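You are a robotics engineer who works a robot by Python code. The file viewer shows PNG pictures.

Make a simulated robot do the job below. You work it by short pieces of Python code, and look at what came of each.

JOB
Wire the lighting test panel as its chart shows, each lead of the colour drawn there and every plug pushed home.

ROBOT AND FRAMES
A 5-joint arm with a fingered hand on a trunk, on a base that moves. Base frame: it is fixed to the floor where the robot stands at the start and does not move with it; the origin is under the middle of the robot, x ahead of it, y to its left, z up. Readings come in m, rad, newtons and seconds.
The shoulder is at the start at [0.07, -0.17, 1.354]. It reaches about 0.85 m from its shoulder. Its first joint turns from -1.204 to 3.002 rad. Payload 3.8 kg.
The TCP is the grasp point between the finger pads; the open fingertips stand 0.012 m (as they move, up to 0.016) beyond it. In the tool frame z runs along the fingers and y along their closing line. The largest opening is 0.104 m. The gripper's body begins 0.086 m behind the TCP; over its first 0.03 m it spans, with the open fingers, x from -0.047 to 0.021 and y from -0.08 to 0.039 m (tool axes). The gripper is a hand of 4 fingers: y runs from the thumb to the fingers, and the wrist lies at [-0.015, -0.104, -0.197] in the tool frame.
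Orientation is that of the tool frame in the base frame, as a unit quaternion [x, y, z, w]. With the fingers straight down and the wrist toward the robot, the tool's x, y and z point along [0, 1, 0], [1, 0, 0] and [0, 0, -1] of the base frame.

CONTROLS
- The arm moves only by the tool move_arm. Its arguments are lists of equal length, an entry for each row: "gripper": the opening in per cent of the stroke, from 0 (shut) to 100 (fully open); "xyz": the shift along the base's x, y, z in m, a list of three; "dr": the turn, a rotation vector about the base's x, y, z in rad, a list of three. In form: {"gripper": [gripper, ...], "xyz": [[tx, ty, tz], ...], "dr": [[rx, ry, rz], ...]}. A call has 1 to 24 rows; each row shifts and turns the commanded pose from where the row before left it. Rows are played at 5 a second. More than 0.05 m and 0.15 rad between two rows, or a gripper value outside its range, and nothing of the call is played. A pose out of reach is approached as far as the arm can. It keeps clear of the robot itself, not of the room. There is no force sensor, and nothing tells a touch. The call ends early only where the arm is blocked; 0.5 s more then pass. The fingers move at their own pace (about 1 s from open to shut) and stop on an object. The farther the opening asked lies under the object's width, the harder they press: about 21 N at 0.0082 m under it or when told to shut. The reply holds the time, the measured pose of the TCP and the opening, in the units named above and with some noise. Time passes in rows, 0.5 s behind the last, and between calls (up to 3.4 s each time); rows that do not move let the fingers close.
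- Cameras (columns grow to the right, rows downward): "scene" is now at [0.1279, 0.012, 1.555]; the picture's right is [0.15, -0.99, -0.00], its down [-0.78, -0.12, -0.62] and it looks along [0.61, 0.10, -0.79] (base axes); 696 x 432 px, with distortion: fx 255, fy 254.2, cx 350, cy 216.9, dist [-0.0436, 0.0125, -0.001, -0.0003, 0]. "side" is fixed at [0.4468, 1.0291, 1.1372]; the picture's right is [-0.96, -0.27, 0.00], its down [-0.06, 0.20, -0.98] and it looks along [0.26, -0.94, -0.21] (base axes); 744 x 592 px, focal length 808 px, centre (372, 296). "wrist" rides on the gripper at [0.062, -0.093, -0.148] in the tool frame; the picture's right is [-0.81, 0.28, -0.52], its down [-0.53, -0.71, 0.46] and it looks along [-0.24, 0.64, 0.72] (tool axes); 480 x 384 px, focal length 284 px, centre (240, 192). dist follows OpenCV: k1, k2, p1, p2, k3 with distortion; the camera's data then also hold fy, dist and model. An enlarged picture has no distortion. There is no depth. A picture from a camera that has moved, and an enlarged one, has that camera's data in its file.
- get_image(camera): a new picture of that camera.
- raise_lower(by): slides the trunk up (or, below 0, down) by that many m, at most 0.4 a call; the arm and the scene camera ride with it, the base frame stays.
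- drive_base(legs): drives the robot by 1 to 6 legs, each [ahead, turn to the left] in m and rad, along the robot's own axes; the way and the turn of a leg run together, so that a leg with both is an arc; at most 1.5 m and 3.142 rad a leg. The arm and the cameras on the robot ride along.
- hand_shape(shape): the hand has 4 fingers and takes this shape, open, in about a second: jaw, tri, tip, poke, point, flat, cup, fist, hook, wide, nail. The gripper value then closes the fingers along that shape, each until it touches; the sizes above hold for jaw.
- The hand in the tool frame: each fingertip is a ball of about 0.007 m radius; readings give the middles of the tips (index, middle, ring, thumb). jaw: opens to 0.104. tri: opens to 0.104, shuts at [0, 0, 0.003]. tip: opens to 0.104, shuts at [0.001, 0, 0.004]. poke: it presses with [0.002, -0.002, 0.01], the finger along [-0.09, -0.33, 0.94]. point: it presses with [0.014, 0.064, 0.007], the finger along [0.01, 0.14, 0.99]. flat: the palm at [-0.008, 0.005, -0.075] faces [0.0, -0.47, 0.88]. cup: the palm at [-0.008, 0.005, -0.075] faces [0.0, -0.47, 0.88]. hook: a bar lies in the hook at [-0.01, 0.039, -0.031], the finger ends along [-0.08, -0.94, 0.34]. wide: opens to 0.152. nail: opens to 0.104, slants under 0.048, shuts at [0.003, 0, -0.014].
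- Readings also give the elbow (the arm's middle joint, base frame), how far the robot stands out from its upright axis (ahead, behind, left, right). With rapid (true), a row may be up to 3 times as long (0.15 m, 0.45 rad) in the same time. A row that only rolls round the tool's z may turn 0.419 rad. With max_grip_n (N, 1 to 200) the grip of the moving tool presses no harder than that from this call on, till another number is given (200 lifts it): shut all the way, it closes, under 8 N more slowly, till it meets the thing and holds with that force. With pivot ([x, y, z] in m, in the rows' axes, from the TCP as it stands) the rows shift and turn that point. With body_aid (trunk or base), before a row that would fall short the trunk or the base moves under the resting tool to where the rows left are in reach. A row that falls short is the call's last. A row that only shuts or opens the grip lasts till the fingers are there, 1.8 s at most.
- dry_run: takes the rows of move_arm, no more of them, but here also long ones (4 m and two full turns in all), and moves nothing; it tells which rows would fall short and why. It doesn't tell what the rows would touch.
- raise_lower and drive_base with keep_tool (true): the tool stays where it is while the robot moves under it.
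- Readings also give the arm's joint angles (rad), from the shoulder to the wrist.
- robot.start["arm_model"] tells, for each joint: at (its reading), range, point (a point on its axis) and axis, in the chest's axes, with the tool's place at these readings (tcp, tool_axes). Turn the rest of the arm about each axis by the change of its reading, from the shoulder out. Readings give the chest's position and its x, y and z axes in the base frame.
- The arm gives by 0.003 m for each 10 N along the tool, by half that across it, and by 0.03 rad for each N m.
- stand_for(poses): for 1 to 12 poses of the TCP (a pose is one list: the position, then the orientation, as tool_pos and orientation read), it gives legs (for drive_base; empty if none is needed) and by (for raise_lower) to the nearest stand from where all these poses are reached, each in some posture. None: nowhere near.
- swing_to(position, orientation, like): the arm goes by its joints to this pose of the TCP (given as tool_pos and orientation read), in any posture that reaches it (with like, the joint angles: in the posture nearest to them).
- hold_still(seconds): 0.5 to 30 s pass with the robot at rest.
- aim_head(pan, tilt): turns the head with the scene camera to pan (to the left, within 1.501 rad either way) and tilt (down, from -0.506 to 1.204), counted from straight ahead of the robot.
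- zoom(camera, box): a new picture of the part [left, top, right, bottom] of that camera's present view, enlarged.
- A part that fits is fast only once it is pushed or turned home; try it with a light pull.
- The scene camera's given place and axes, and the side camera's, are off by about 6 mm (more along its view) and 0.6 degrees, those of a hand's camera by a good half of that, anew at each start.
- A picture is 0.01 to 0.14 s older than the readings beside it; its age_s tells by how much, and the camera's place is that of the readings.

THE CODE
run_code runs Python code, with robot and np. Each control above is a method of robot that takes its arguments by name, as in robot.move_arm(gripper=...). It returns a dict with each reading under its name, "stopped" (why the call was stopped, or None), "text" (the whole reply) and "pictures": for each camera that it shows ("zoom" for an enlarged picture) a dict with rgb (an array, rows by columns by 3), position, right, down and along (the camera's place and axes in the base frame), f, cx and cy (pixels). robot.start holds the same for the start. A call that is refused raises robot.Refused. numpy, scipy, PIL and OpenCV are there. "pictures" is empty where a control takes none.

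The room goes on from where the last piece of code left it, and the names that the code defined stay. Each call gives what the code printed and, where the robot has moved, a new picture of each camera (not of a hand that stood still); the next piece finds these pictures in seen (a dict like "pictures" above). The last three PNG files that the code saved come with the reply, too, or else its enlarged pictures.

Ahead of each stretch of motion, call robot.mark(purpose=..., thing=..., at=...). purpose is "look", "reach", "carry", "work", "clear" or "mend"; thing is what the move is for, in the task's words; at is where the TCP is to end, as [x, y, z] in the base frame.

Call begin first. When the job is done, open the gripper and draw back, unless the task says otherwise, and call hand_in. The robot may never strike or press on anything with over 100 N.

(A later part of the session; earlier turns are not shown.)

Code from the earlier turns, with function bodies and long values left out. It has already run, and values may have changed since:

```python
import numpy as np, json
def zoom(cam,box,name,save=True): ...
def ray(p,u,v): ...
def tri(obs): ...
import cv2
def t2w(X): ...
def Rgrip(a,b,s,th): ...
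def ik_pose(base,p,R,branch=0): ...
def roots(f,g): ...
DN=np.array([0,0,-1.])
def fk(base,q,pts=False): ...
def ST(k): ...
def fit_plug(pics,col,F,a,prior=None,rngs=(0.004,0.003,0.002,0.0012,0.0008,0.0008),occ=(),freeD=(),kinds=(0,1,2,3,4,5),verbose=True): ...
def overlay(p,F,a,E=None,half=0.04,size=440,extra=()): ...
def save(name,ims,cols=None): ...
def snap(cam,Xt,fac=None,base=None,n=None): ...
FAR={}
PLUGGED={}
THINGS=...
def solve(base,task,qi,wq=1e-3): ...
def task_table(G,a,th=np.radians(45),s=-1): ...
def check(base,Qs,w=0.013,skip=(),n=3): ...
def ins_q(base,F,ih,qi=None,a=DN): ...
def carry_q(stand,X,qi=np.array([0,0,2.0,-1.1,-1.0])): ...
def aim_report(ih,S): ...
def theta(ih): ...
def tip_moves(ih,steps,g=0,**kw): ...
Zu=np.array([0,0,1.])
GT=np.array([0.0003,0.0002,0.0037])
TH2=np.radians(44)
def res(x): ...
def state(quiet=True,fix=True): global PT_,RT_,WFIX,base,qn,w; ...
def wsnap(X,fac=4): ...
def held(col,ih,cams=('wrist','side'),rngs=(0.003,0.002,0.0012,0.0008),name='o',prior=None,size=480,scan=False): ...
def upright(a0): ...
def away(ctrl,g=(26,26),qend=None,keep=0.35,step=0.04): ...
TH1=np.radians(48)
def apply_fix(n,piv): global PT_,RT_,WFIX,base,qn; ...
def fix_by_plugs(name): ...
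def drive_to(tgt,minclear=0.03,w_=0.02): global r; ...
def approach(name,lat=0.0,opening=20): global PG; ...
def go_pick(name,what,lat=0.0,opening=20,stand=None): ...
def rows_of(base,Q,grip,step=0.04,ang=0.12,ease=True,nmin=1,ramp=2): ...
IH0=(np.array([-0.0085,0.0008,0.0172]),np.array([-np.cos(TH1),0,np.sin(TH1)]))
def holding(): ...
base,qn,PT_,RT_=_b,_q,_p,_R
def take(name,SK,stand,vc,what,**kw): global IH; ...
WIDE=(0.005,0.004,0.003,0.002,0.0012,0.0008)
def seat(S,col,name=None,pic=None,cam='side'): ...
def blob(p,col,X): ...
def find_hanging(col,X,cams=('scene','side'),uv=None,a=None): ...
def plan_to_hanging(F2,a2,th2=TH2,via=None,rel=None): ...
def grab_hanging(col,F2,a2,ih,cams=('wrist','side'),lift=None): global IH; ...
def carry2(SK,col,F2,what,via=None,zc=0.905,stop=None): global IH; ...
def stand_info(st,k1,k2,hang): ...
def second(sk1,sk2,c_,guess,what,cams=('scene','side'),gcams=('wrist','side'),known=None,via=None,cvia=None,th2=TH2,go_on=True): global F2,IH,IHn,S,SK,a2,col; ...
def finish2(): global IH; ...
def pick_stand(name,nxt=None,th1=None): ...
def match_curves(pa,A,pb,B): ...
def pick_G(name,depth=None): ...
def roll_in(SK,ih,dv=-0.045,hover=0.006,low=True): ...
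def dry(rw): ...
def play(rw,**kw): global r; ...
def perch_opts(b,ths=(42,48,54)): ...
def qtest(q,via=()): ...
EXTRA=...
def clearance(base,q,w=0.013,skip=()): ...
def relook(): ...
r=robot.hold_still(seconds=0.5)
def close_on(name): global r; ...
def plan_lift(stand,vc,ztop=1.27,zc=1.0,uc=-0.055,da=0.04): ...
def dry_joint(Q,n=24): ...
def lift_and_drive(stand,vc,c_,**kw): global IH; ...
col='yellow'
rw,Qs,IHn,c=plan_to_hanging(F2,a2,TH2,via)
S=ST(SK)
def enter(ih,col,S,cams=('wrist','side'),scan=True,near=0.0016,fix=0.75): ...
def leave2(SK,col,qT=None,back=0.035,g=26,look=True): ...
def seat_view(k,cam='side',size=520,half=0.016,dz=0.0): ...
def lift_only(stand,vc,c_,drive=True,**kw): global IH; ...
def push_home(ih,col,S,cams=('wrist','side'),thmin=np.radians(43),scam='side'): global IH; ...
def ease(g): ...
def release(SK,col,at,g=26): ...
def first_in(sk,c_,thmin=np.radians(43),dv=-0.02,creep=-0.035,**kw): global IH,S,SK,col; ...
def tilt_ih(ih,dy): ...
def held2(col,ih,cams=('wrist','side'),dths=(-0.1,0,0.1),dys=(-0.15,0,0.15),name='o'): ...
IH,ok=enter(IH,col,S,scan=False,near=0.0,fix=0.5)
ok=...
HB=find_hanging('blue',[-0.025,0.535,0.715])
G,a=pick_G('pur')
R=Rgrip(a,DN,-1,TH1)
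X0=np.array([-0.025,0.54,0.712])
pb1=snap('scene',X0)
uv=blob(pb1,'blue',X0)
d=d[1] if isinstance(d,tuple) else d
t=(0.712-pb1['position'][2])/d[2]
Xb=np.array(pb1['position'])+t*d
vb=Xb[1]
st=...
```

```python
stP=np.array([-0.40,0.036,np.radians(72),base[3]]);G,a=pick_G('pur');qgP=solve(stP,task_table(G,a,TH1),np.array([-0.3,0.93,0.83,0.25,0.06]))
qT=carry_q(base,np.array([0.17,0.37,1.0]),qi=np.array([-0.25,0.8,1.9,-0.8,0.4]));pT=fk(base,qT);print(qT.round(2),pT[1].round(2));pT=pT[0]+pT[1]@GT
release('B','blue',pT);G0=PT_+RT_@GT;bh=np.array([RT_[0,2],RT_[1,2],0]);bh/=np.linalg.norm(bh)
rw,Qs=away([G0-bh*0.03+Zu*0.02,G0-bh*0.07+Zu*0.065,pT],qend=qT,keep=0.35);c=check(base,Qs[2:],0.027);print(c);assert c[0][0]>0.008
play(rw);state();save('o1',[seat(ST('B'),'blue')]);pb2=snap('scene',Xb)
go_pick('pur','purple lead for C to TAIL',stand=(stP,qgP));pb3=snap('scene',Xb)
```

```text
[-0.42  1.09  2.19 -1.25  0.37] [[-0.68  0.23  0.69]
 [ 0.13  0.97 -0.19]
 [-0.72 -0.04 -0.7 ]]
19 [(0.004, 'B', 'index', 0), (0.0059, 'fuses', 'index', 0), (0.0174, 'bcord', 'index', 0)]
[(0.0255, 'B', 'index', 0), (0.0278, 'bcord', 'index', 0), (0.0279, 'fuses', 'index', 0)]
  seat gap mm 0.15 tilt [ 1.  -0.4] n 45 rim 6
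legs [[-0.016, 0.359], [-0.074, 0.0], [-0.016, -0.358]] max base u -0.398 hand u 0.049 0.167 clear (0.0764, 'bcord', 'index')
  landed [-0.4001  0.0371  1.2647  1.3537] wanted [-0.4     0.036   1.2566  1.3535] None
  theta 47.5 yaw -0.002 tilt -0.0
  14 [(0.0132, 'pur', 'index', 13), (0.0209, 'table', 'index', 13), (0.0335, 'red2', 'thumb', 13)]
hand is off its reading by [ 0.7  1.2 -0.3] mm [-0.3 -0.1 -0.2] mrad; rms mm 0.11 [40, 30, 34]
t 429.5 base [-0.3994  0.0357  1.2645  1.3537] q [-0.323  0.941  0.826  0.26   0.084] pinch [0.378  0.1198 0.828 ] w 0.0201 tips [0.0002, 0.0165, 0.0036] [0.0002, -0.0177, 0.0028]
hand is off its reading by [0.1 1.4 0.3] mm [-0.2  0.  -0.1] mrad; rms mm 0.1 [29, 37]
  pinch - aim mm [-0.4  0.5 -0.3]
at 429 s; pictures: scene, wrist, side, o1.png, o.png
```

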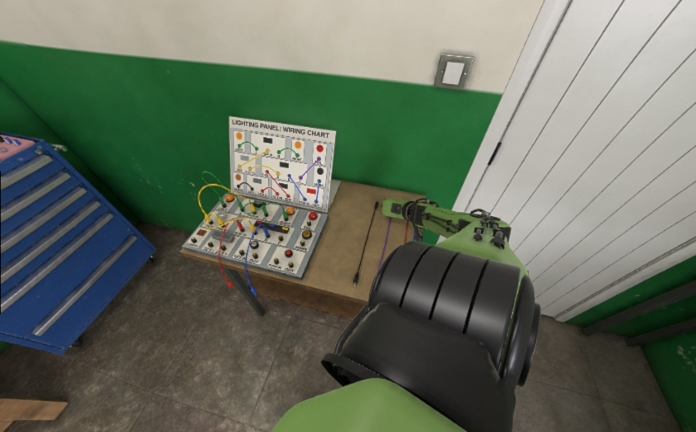

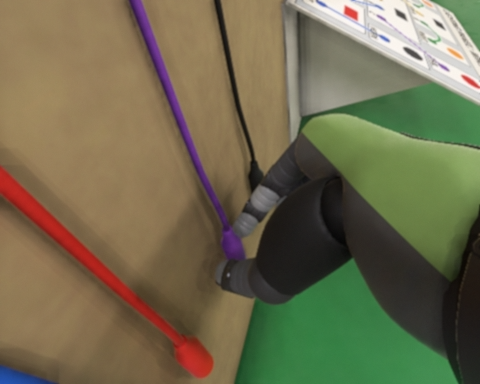

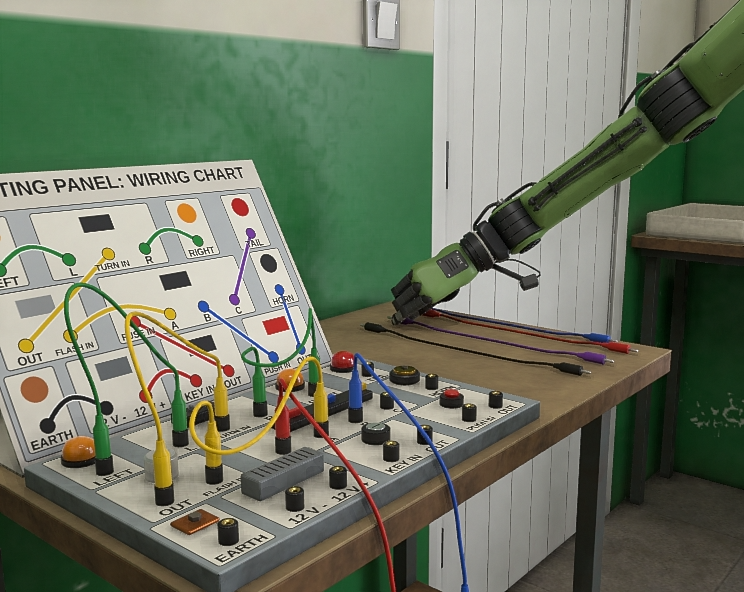

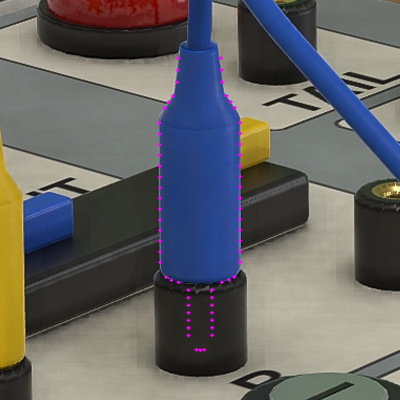

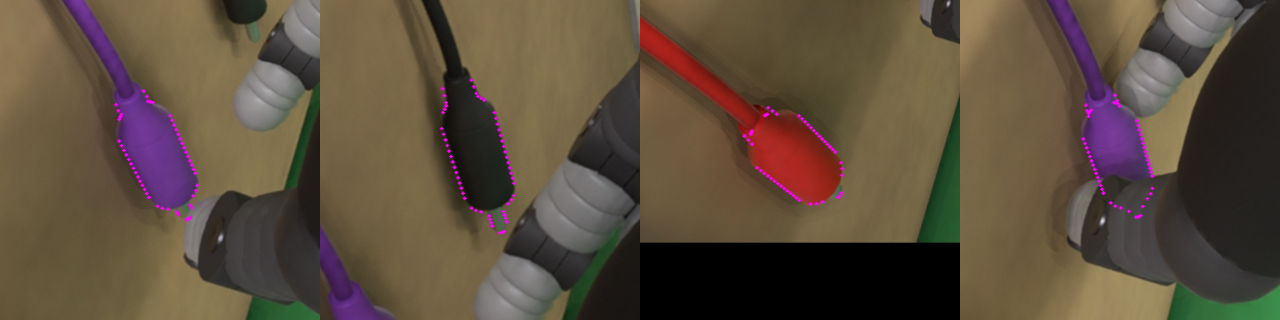

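```python
IH=close_on('pur');holding();IH=held('purple',(IH[0]*[1,0,1],IH[1]),name='o1');del FAR['pur']
robot.mark(purpose='carry',thing='purple lead, first plug to C',at=t2w(ST('C')+[0,0,0.02]).round(3).tolist())
lift_only(base.copy(),0.44,'purple',drive=False,uc=-0.05,ztop=1.27,da=0.03)
```

```text
hand is off its reading by [ 0.   1.8 -0. ] mm [-0.1 -0.   0. ] mrad; rms mm 0.26 [4, 22]
  closed: width 0.0095 tips [0.0009 0.0123 0.0041] [-0.0001 -0.0112  0.0023] pinch-aim [0.2 1.4 1.1]
  spring mm [-1.2 -2.7 -1.1]
  n [15, 33] in hand: F [-0.0097  0.0004  0.0175] a [-0.66    0.0257  0.7508] theta 48.7 depth mm 17.4 off mm [ 1.4 -0.6  1.2]
lift rows 15 24 qc [-0.1   0.06  2.26 -1.15 -1.  ] [(0.0418, 'table', 'index', 0), (0.0456, 'blk', 'index', 0), (0.057, 'red2', 'thumb', 0)] q range [-0.69 -0.    0.83 -1.88 -1.25] [0.14 1.53 2.38 0.25 0.72]
  n [21, 48] in hand: F [-0.0107  0.0014  0.0179] a [-0.7357 -0.0385  0.6762] theta 42.6 depth mm 18.3 off mm [2.1 1.7 2.4]
0.0092 [0.0006, 0.012, 0.0037] [0.0007, -0.0113, 0.0024]
at 440 s; pictures: scene, wrist, side, o1.png, o.png
```

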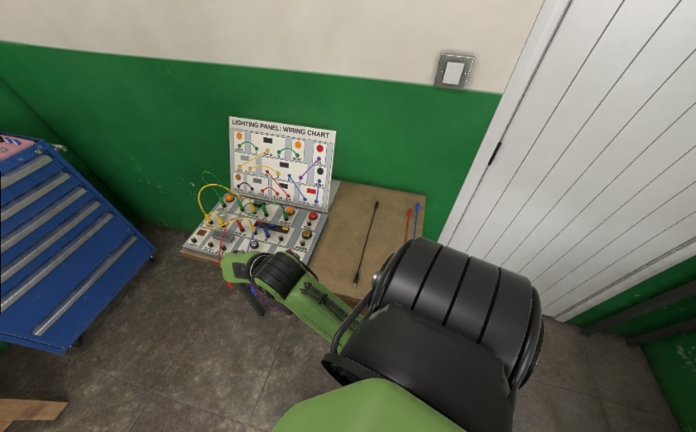

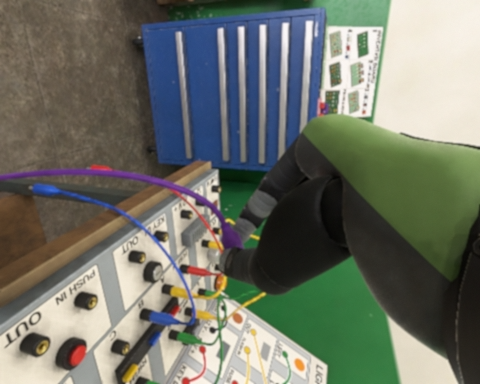

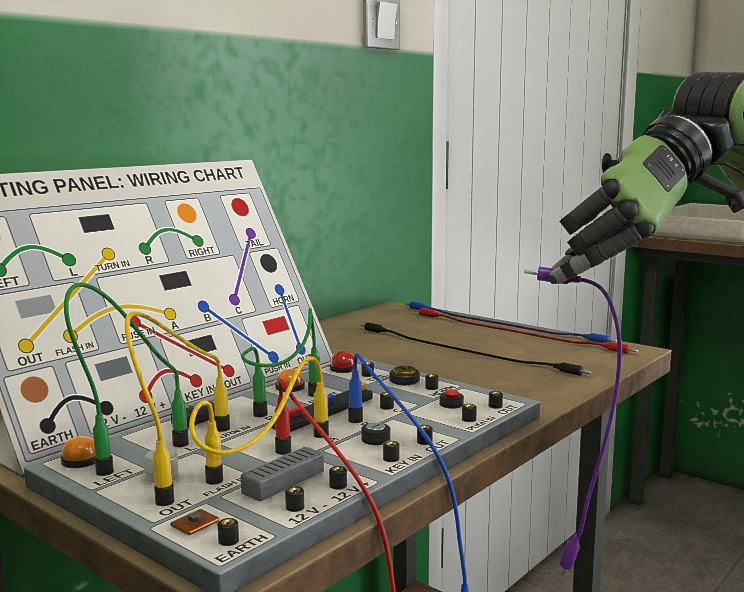

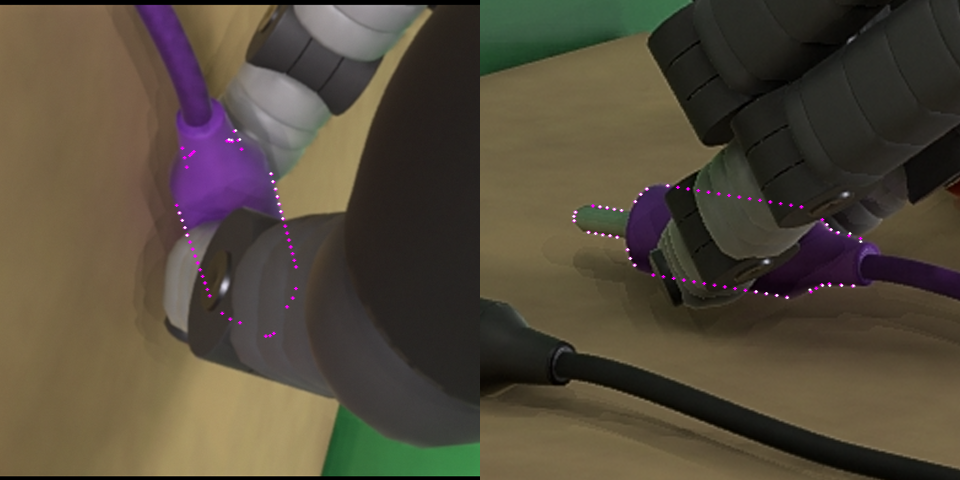

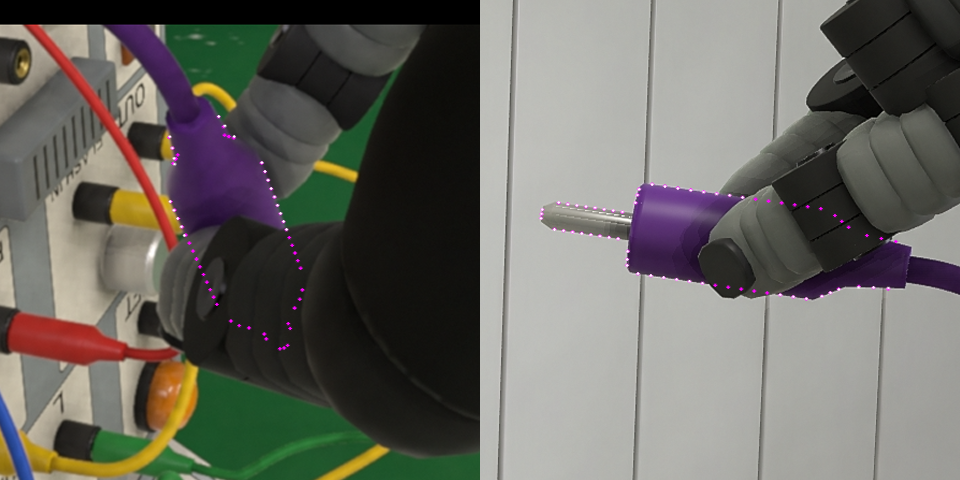

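```python
def steady(col,ih,cams,scan,rngs=(0.003,0.002,0.0012,0.0008)):
    """the plug may creep while the lead swings: measure till two pictures agree"""
    ih=held(col,ih,cams,scan=scan,rngs=rngs)
    for k in range(3):
        i2=held(col,ih,cams,scan=scan and k==0);d=np.linalg.norm(i2[0]+i2[1]*0.013-ih[0]-ih[1]*0.013);ih=i2
        if d<0.0005: break
    return ih
def enter(ih,col,S,cams=('wrist','side'),scan=True,near=0.0012,fix=0.7):
    ims=[]
    ih=steady(col,ih,cams,scan);ims+=held.ims;T=aim_report(ih,S);a0=RT_@ih[1]
    if np.linalg.norm((T-S)[:2])>0.011 or not 0.0003<T[2]-S[2]<0.014 or min(held.n)<10: print('NOT ENTERED');return ih,False
    a1=a0+(DN-a0)*(fix if theta(ih)>0.66 else 0.45 if theta(ih)>0.58 else 0.2);h0=min(T[2]-S[2],0.0025);far_=np.linalg.norm((T-S)[:2])>near or np.linalg.norm(a1-a0)>0.07 or T[2]-S[2]>0.005
    if far_:
        n=max(1,int(np.ceil(np.linalg.norm(a1-a0)/0.08)));T1=S+Zu*min(T[2]-S[2],0.004)
        ih=tip_moves(ih,[(T+(T1-T)*f,a0+(a1-a0)*f,0) for f in np.arange(1,n+1)/n]+[(S+Zu*0.0025,a1,0)]);holding();ih=steady(col,ih,cams,False);ims+=held.ims;T=aim_report(ih,S);a1=RT_@ih[1];h0=min(T[2]-S[2],0.002)
        if np.linalg.norm((T-S)[:2])>0.005 or T[2]-S[2]<0.0002 or min(held.n)<10: save('o',ims,2);print('NOT ENTERED');return ih,False
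    ih=tip_moves(ih,[(S+Zu*h0,a1,0),(S+Zu*min(h0,0.001),a1,0),(S-Zu*0.0015,a1,0),(S-Zu*0.0045,a1,0)])
    ih=held(col,ih,cams,rngs=(0.002,0.0012,0.0008));ims+=held.ims;T=aim_report(ih,S);save('o',[cv2.resize(i,(380,380),interpolation=cv2.INTER_AREA) for i in ims[0::2]+ims[1::2]],len(ims)//2)
    ok=np.linalg.norm((T-S)[:2])<0.0016 and T[2]-S[2]<-0.0019
    print('entered' if ok else 'NOT ENTERED');return ih,ok
ok=first_in('C','purple',dv=-0.03,creep=-0.05);print(ok)
```

```text
n [18, 46] in hand: F [-0.0112  0.0012  0.0178] a [-0.7408  0.0119  0.6716] theta 42.2 depth mm 18.6 off mm [2.  0.6 2.2]
  roll in 20 [(0.0264, 'horn', 'ring', 20), (0.0283, 'fuses', 'index', 20), (0.0367, 'B', 'index', 20)]
  wrist fix mm [-1.3  0.4 -0.7] ['HORN'] rms 0.04
t 448.4 base [-0.4006  0.0371  1.264   1.3527] q [-0.015  0.482  1.51  -0.541  1.703] pinch [0.1226 0.4687 0.8892] w 0.0106 tips [0.0007, 0.0106, 0.0032] [0.0001, -0.0113, 0.0037]
  n [19, 47] in hand: F [-0.0121  0.0011  0.0159] a [-0.8151  0.0124  0.5792] theta 35.4 depth mm 17.4 off mm [1.7 1.2 2.4]
  n [16, 46] in hand: F [-0.013   0.0014  0.0152] a [-0.8501  0.0085  0.5266] theta 31.8 depth mm 17.6 off mm [1.6 1.6 2.5]
  n [18, 46] in hand: F [-0.0142  0.0027  0.0143] a [-0.8759  0.0739  0.4768] theta 28.6 depth mm 18.2 off mm [1.3 1.7 2.2]
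  n [13, 43] in hand: F [-0.0139  0.0024  0.0147] a [-0.868   0.0639  0.4925] theta 29.6 depth mm 18.1 off mm [1.4 1.6 2.3]
tip - socket mm [ 0.76 -2.78  4.11] tilt deg [ 4.  -8.9]
  clear [(0.0222, 'horn', 'ring', 1), (0.0258, 'fuses', 'index', 1)]
  t 453.9 off plan mm [ 0.78 -1.8   0.71] mrad [-1.5 -4.   3.3] tips [0.0005, 0.0118, 0.0035] [0.0001, -0.0113, 0.0037]
  n [20, 38] in hand: F [-0.0144  0.0029  0.0151] a [-0.875   0.0745  0.4784] theta 28.7 depth mm 18.5 off mm [1.5 1.2 2.6]
  n [21, 39] in hand: F [-0.0142  0.0028  0.0151] a [-0.8726  0.0727  0.4831] theta 29.0 depth mm 18.4 off mm [1.5 1.2 2.6]
tip - socket mm [ 1.39 -1.76  2.7 ] tilt deg [ 4.  -7.7]
  clear [(0.0169, 'horn', 'ring', 3), (0.0206, 'fuses', 'index', 3)]
  t 455.1 off plan mm [0.82 0.46 1.5 ] mrad [-1.4  0.  -1. ] tips [0.0005, 0.0118, 0.0035] [0.0014, -0.0105, 0.0035]
  n [19, 40] in hand: F [-0.0143  0.0025  0.0145] a [-0.8904  0.0576  0.4516] theta 26.9 depth mm 18.7 off mm [1.4 0.7 2.6]
tip - socket mm [ 0.44 -0.66 -2.64] tilt deg [  3.5 -10. ]
entered
  clear [(0.0073, 'horn', 'ring', 2), (0.0111, 'fuses', 'index', 5)]
  t 456.7 off plan mm [-0.08  2.31  4.05] mrad [15.1 -3.7 -1.8] tips [0.0016, 0.0112, 0.0038] [0.0, -0.0101, 0.002]
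  n [19, 40] in hand: F [-0.0095  0.0023  0.0164] a [-0.749   0.0673  0.6591] theta 41.3 depth mm 16.7 off mm [2.2 0.6 2.5]
tip - socket mm [ 0.11  0.01 -8.35] tilt deg [ 0.9 -0.7]
  clear [(0.0048, 'horn', 'ring', 3), (0.0083, 'fuses', 'index', 3)]
  t 457.8 off plan mm [0.32 0.36 2.26] mrad [-0.2 -2.7  0.7] tips [0.0016, 0.0112, 0.0038] [0.0021, -0.0103, 0.0021]
  spring mm [-0.5 -2.7 -7.2]
  seat gap mm 0.3 tilt [ 0.3 -0.3] n 32 rim 3
  clear [(0.0107, 'horn', 'ring', 0), (0.0122, 'fuses', 'index', 0)]
  t 458.9 off plan mm [-1.47 -2.03 -9.22] mrad [-16.2   5.8   0.6] tips [0.0042, 0.0111, 0.004] [-0.0001, -0.0094, 0.0014]
  spring mm [ 0.6 -1.6  0.8]
  seat gap mm 0.27 tilt [1.6 0.3] n 31 rim 3
home True
True
at 459 s; pictures: scene, wrist, side, o.png, o1.png
```

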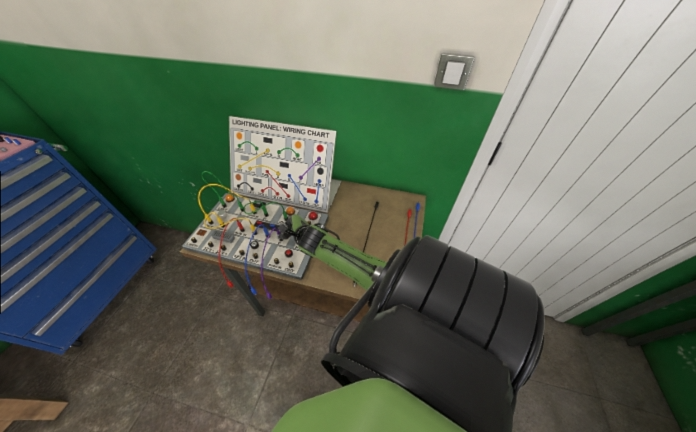

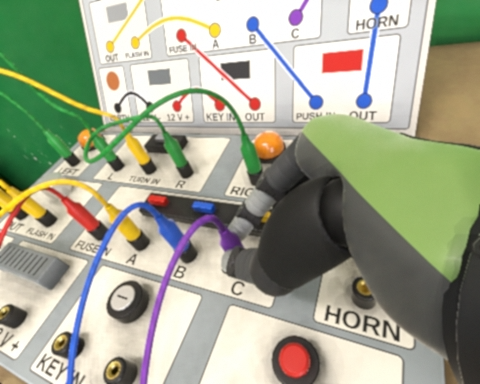

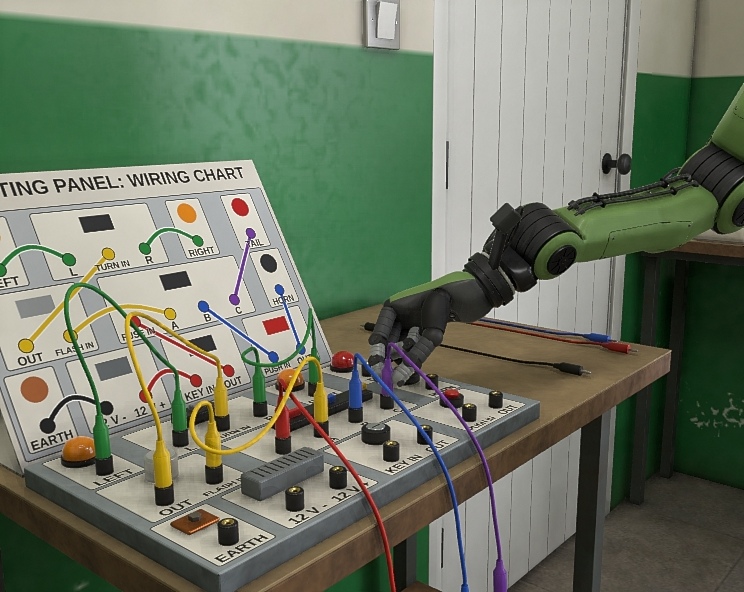

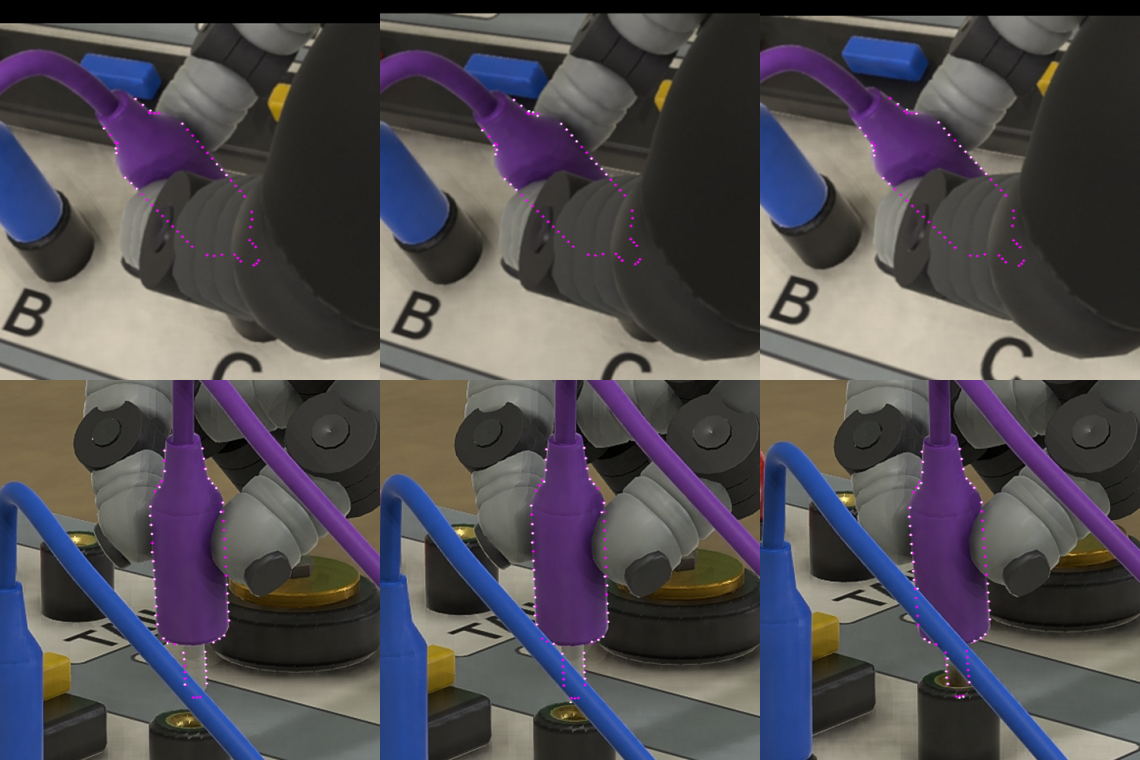

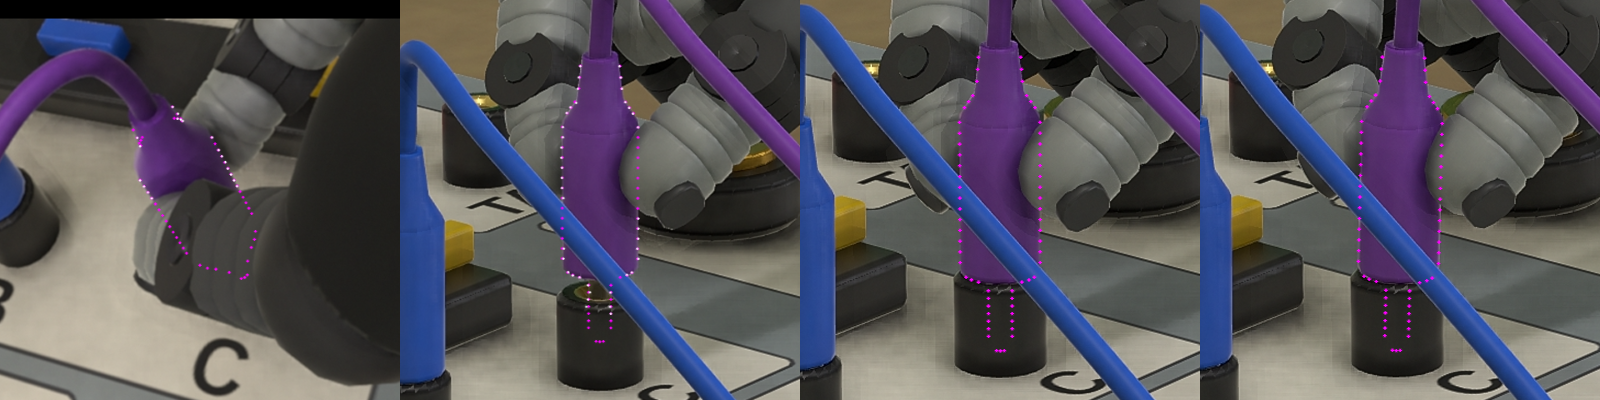

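```python
PLUGGED['C']='purple';ZLOW=0.0066
def hang_from(ps,col,X0):
    uv=[blob(p,col,X0) for p in ps];X,e=tri([(p,*u) for p,u in zip(ps,uv)]);print('blob',X.round(4),np.round(e,4));best=None
    for t in (-0.2,-0.05):
        a0=np.array([t,0,-1.]);a0/=np.linalg.norm(a0);F_,a_,E=fit_plug(ps,col,X+a0*0.015,a0,rngs=WIDE,verbose=False);n=sum(len(e) for e in E)
        if best is None or n>best[0]: best=(n,F_,a_,E)
    n,F_,a_,E=best;print(col,'hanging',F_,a_,[len(e) for e in E]);hang_from.ims=[overlay(p,F_,a_,e,size=360) for p,e in zip(ps,E)];return F_,a_
X0=np.array([-0.028,0.475,0.715]);pp1=snap('scene',X0);pp2=snap('side',X0+Zu*0.02)
HP=hang_from([pp1,pp2],'purple',X0);ims=hang_from.ims
pb3=snap('scene',Xb);HB=hang_from([pb1,pb3],'blue',Xb);save('o',ims+hang_from.ims)
vp=HP[0][1];EXTRA['pcord']=([[0.125,0.469,0.895],[0.115,0.475,0.915],[0.09,0.48,0.905],[0.0,vp,0.842],[-0.018,vp,0.80],[HP[0][0],vp,0.75]],0.004)
G0=PT_+RT_@GT;bh=np.array([RT_[0,2],RT_[1,2],0]);bh/=np.linalg.norm(bh)
via=[G0-bh*0.028+Zu*0.016,[0.085,0.41,0.94],[0.0,0.41,0.93],[-0.06,0.435,0.85]]
rw,Qs,IHn,c=plan_to_hanging(*HP,TH2,via);print(Qs[:,1].min(),dry(rw));print(check(base,Qs,0.03,n=6))
```

```text
blob [-0.025   0.4784  0.7009] [0.0008 0.0008]
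purple hanging [-0.0251  0.4787  0.6835] [-0.0355 -0.0323 -0.9988] [37, 35]
blob [-0.0258  0.5376  0.7036] [0.0001 0.0001]
blue hanging [-0.0259  0.5375  0.6887] [-0.0595 -0.0508 -0.9969] [34, 38]
grasp q [ 0.12  0.05  0.96 -0.14 -0.96] y [-0.39  0.92 -0.02] [(-0.0005, 'pcord', 'ring'), (0.0229, 'bcord', 'ring')]
21 [(0.0231, 'pcord', 'index', 16), (0.027, 'C', 'index', 0), (0.0367, 'button', 'thumb', 0)]
0.02624663635546355 None
[(0.0046, 'C', 'index', 0), (0.0066, 'fuses', 'index', 0), (0.0097, 'horn', 'ring', 0), (0.0183, 'pcord', 'index', 0), (0.0367, 'button', 'thumb', 2), (0.0386, 'table', 'ring', 16)]
at 459 s; pictures: scene, wrist, side, o.png
```

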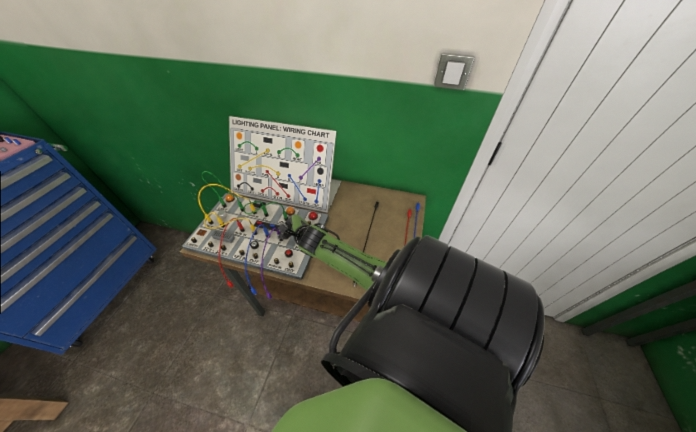

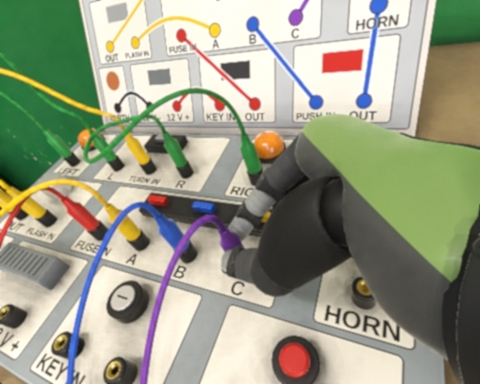

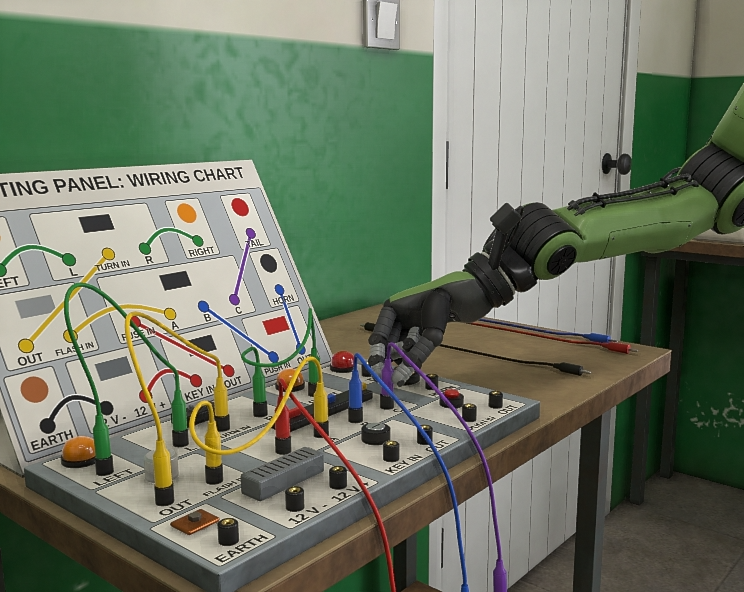

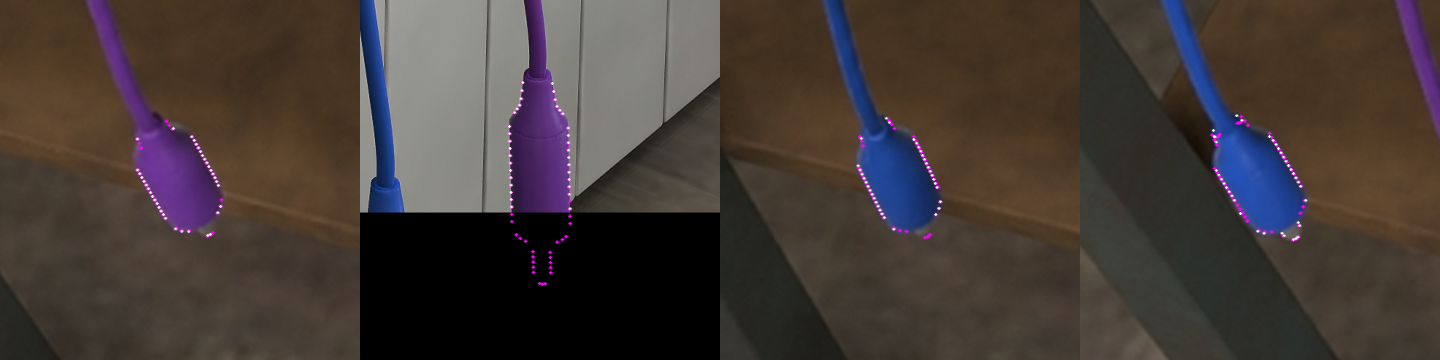

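```python
F2,a2=HP;col='purple'
release('C','purple',F2);G0=PT_+RT_@GT;via[0]=G0-bh*0.028+Zu*0.016
rw,Qs,IHn,c=plan_to_hanging(F2,a2,np.radians(42),via);assert c[0][0]>0.008
robot.mark(purpose='reach',thing='purple lead, second plug',at=t2w(F2-a2*0.0165).round(3).tolist());play(rw);state(False)
save('o2',[seat(ST('C'),'purple')]);EXTRA.pop('pcord')
F2,a2=grab_hanging(col,F2,a2,IHn,('wrist','scene'));at=IH[1]+[0,-0.08-IH[1][1],0];IH=(IH[0]+[0,-0.002,0],at/np.linalg.norm(at));print(r['width'],r['fingertips'][0],r['fingertips'][3])
SK='TAIL';S=ST(SK);carry2(SK,col,F2,'purple lead, second plug to TAIL',[[0.05,0.43,0.908],[0.135,0.405,0.905]]);IH=held(col,IH,rngs=WIDE);aim_report(IH,S)
```

```text
grasp q [ 0.12  0.05  0.93 -0.09 -0.99] y [-0.41  0.91 -0.01] [(0.0012, 'pcord', 'ring'), (0.0251, 'bcord', 'ring')]
21 [(0.0233, 'pcord', 'index', 16), (0.0268, 'C', 'index', 0), (0.0367, 'button', 'thumb', 0)]
t 465.6 base [-0.4009  0.0367  1.2643  1.3538] q [-0.002  0.023  1.157 -0.19  -1.019] pinch [-0.0483  0.4615  0.7194] w 0.034 tips [-0.0002, 0.0242, 0.0039] [0.0002, -0.025, 0.0032]
  seat gap mm 0.35 tilt [ 1.7 -1.3] n 38 rim 3
fit F [-0.0255  0.4792  0.6837] a [-0.0353 -0.0347 -0.9988] n [42, 20] inl [37, 19] sd mm [0.32 0.43 0.28] deg [0.1 0.6] {}
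  moved mm [-0.4  0.5  0.2]
  [(0.0248, 'bcord', 'ring', 4), (0.039, 'table', 'wrist', 4), (0.0525, 'panel', 'wrist', 4)]
  err mm [ 0.  -0.9 -0.4]
0.0077 [0.0018, 0.0083, 0.0039] [-0.0014, -0.0125, 0.0016]
  carry 18 [(0.0117, 'table', 'thumb', 3), (0.0213, 'lampT', 'thumb', 17), (0.0252, 'panel', 'thumb', 5)] b 8
  wrist fix mm [1.4 1.3 0.7] ['TAIL', 'HORN'] rms 0.09
t 472.4 base [-0.3989  0.0372  1.2648  1.3547] q [-0.03   0.598  1.511 -0.531 -0.31 ] pinch [0.2118 0.4006 0.8897] w 0.0051 tips [0.0012, 0.0093, 0.0036] [0.0004, -0.0119, 0.0029]
  n [37, 31] in hand: F [ 0.0125 -0.0023  0.0156] a [ 0.726  -0.0819  0.6828] theta 43.2 depth mm 17.0 off mm [-0.6  0.4  0.7]
tip - socket mm [0.98 0.2  5.27] tilt deg [1.2 0. ]
at 472 s; pictures: scene, wrist, side, o2.png, o1.png, o.png
```

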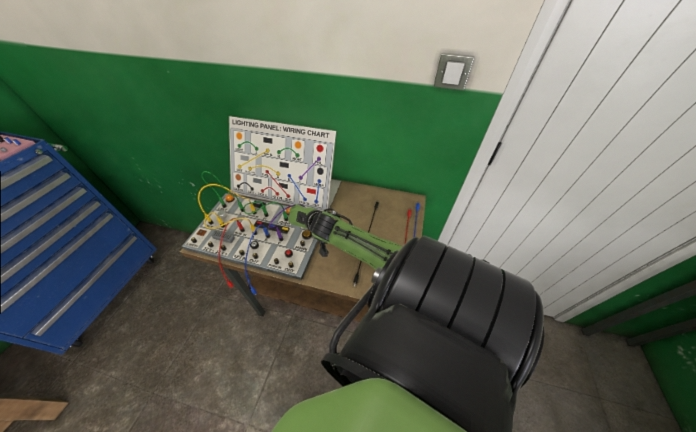

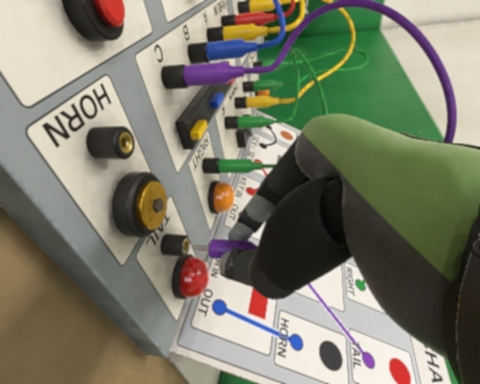

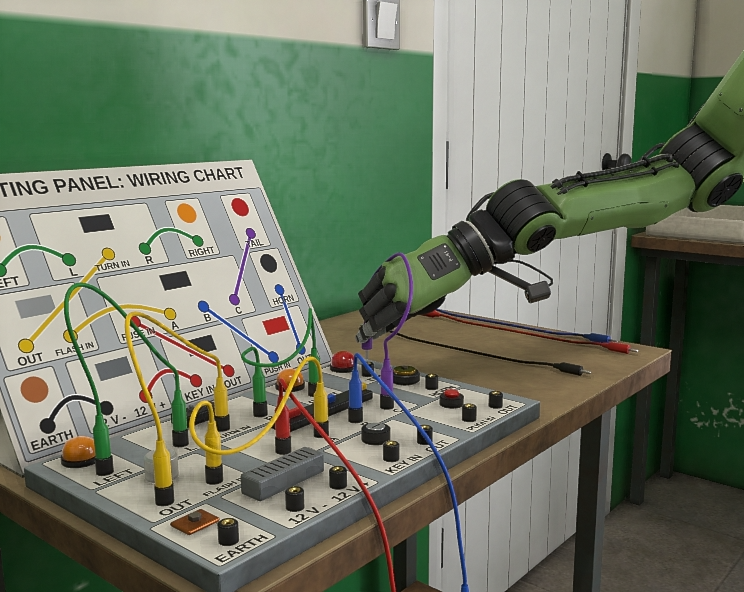

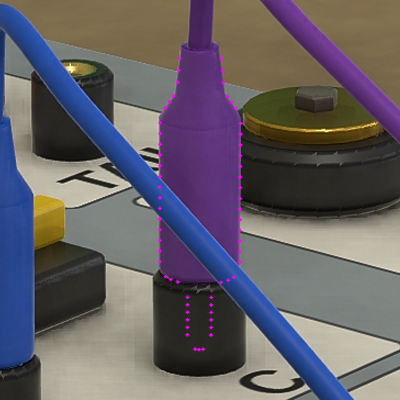

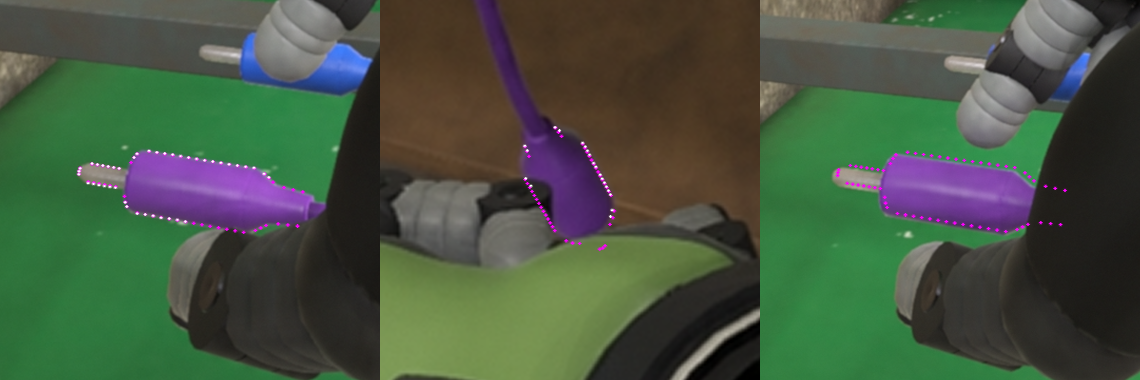

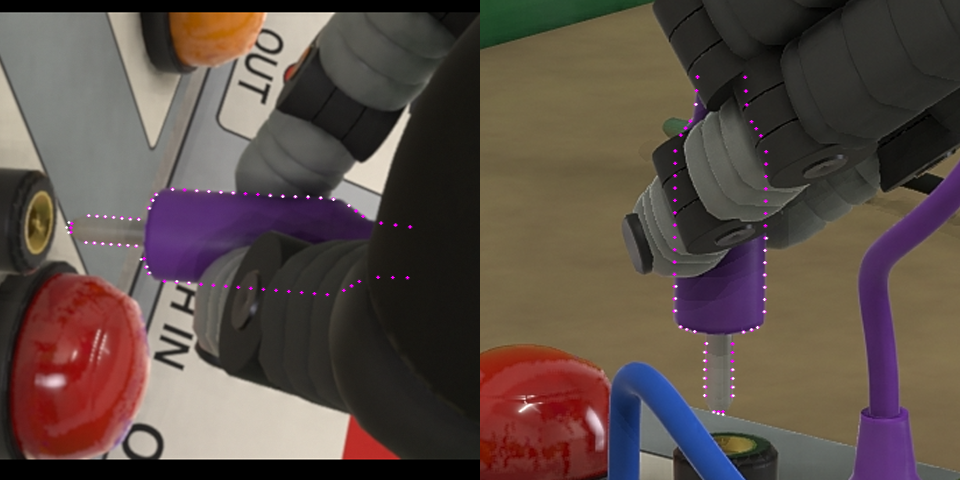

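```python
def enter2(cams=('wrist','side'),scam='side',near=0.0016):
    """second plugs do not creep: one go where the aim is good"""
    global IH
    state();ih=held(col,IH,cams);T=aim_report(ih,S);a0=RT_@ih[1];ims=list(held.ims)
    if np.linalg.norm((T-S)[:2])<0.003 and np.linalg.norm(a0-DN)<0.08 and 0.001<T[2]-S[2]<0.009 and min(held.n)>=10:
        a1=a0+(DN-a0)*0.6;ih=tip_moves(ih,[(S+Zu*0.003,a1,0),(S+Zu*0.001,a1,0),(S-Zu*0.0015,a1,0),(S-Zu*0.0045,a1,0)])
        IH=held(col,ih,cams,rngs=(0.002,0.0012,0.0008));T=aim_report(IH,S);save('o',[cv2.resize(i,(380,380),interpolation=cv2.INTER_AREA) for i in ims+held.ims]);ok=np.linalg.norm((T-S)[:2])<0.0016 and T[2]-S[2]<-0.0019;print('entered' if ok else 'NOT ENTERED')
    else: IH,ok=enter(ih,col,S,cams,scan=False)
    if ok: ok=push_home(IH,col,S,cams,thmin=np.radians(40),scam=scam);print('home',ok)
    return ok
ok=enter2(scam='wrist')
```

```text
n [38, 29] in hand: F [ 0.0124 -0.0023  0.0156] a [ 0.721  -0.0783  0.6884] theta 43.7 depth mm 17.0 off mm [-0.6  0.4  0.7]
tip - socket mm [1.16 0.32 5.26] tilt deg [1.6 0.3]
  clear [(0.0162, 'lampT', 'thumb', 3), (0.0253, 'horn', 'thumb', 3)]
  t 473.7 off plan mm [-0.3   0.55  1.31] mrad [-2.2  1.  -3.4] tips [0.0012, 0.0093, 0.0036] [0.0002, -0.012, 0.0024]
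  n [36, 29] in hand: F [ 0.0118 -0.0025  0.0154] a [ 0.72   -0.1039  0.6862] theta 43.6 depth mm 16.7 off mm [-0.9  0.6  1. ]
tip - socket mm [-0.06 -0.13 -2.66] tilt deg [ 0.6 -1.5]
entered
  clear [(0.0135, 'lampT', 'thumb', 3), (0.0178, 'horn', 'thumb', 3)]
  t 474.7 off plan mm [-0.63  1.93  5.2 ] mrad [ 7.3 -6.6  2.8] tips [0.0012, 0.0093, 0.0036] [-0.0015, -0.0113, 0.0024]
  n [32, 15] in hand: F [ 0.0107 -0.0025  0.015 ] a [ 0.7031 -0.1252  0.6999] theta 44.9 depth mm 16.2 off mm [-0.5  0.5  0.6]
tip - socket mm [ 0.23  0.01 -8.33] tilt deg [ 1.7 -0.7]
  clear [(0.0129, 'lampT', 'thumb', 2), (0.0162, 'horn', 'thumb', 3)]
  t 475.7 off plan mm [-0.47 -0.25  3.7 ] mrad [-0.1 -3.2  2.2] tips [0.0012, 0.0093, 0.0036] [-0.0012, -0.0118, 0.0024]
  spring mm [  1.6  -2.6 -10.3]
  seat gap mm 0.7 tilt [ 0.  -0.1] n 22 rim 5
NOT HOME
home False
at 476 s; pictures: scene, wrist, side, o.png, o1.png
```

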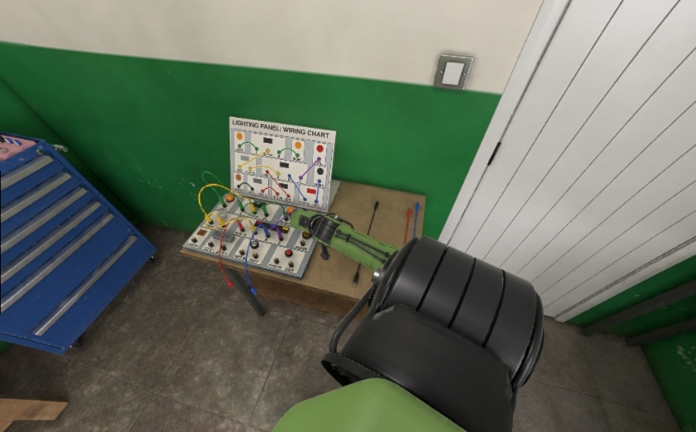

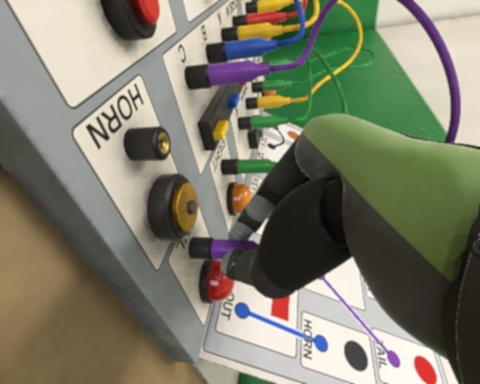

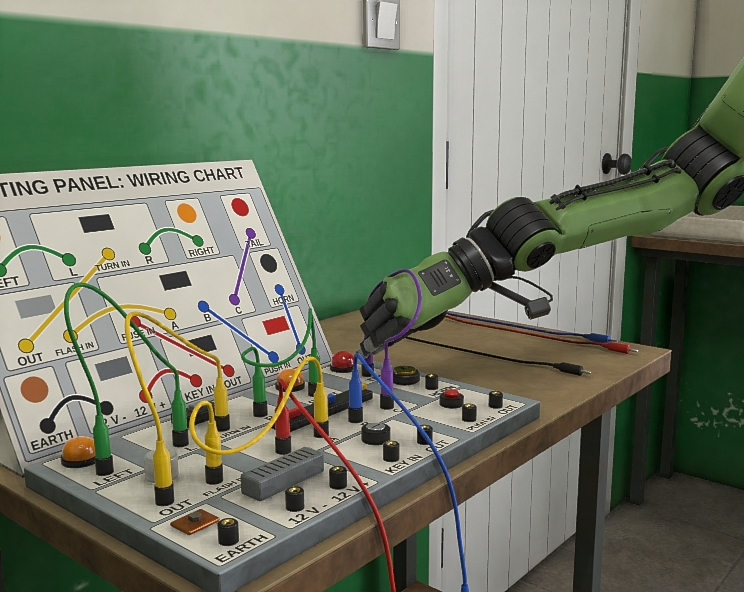

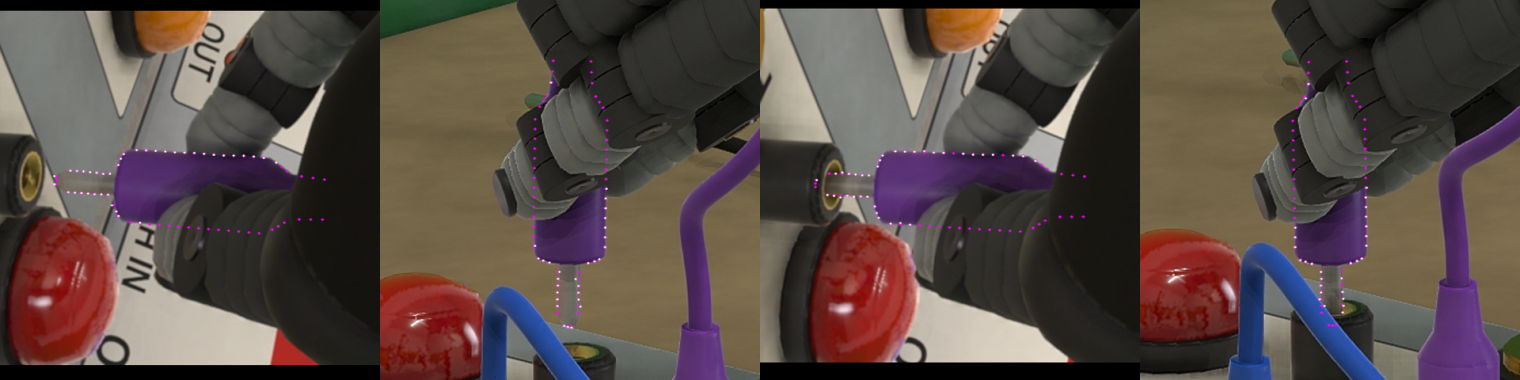

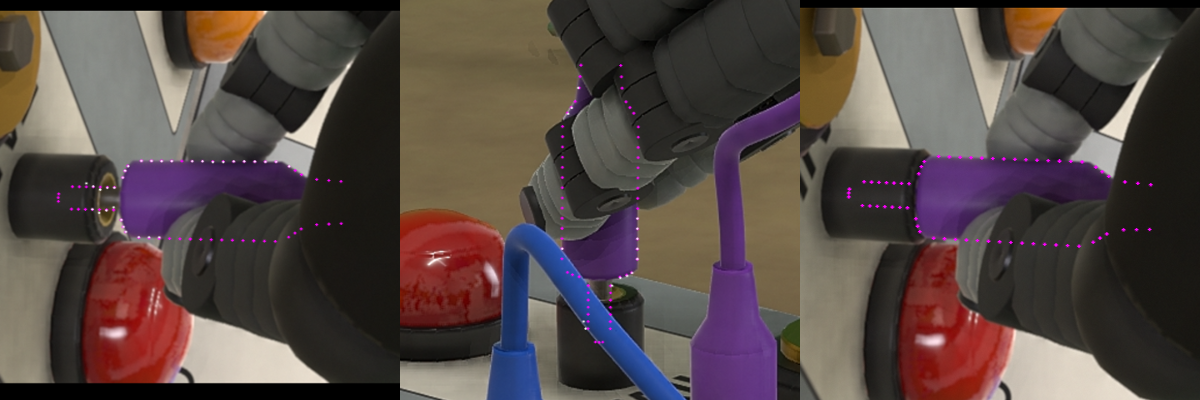

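```python
im=seat(S,col);save('o',[seat_view('TAIL','wrist',size=520,half=0.018),seat_view('TAIL','side',size=520,half=0.018),seat_view('C','wrist',size=520,half=0.018)])
```

```text
seat gap mm 0.09 tilt [0.2 0. ] n 13 rim 3
at 476 s; pictures: o.png
```

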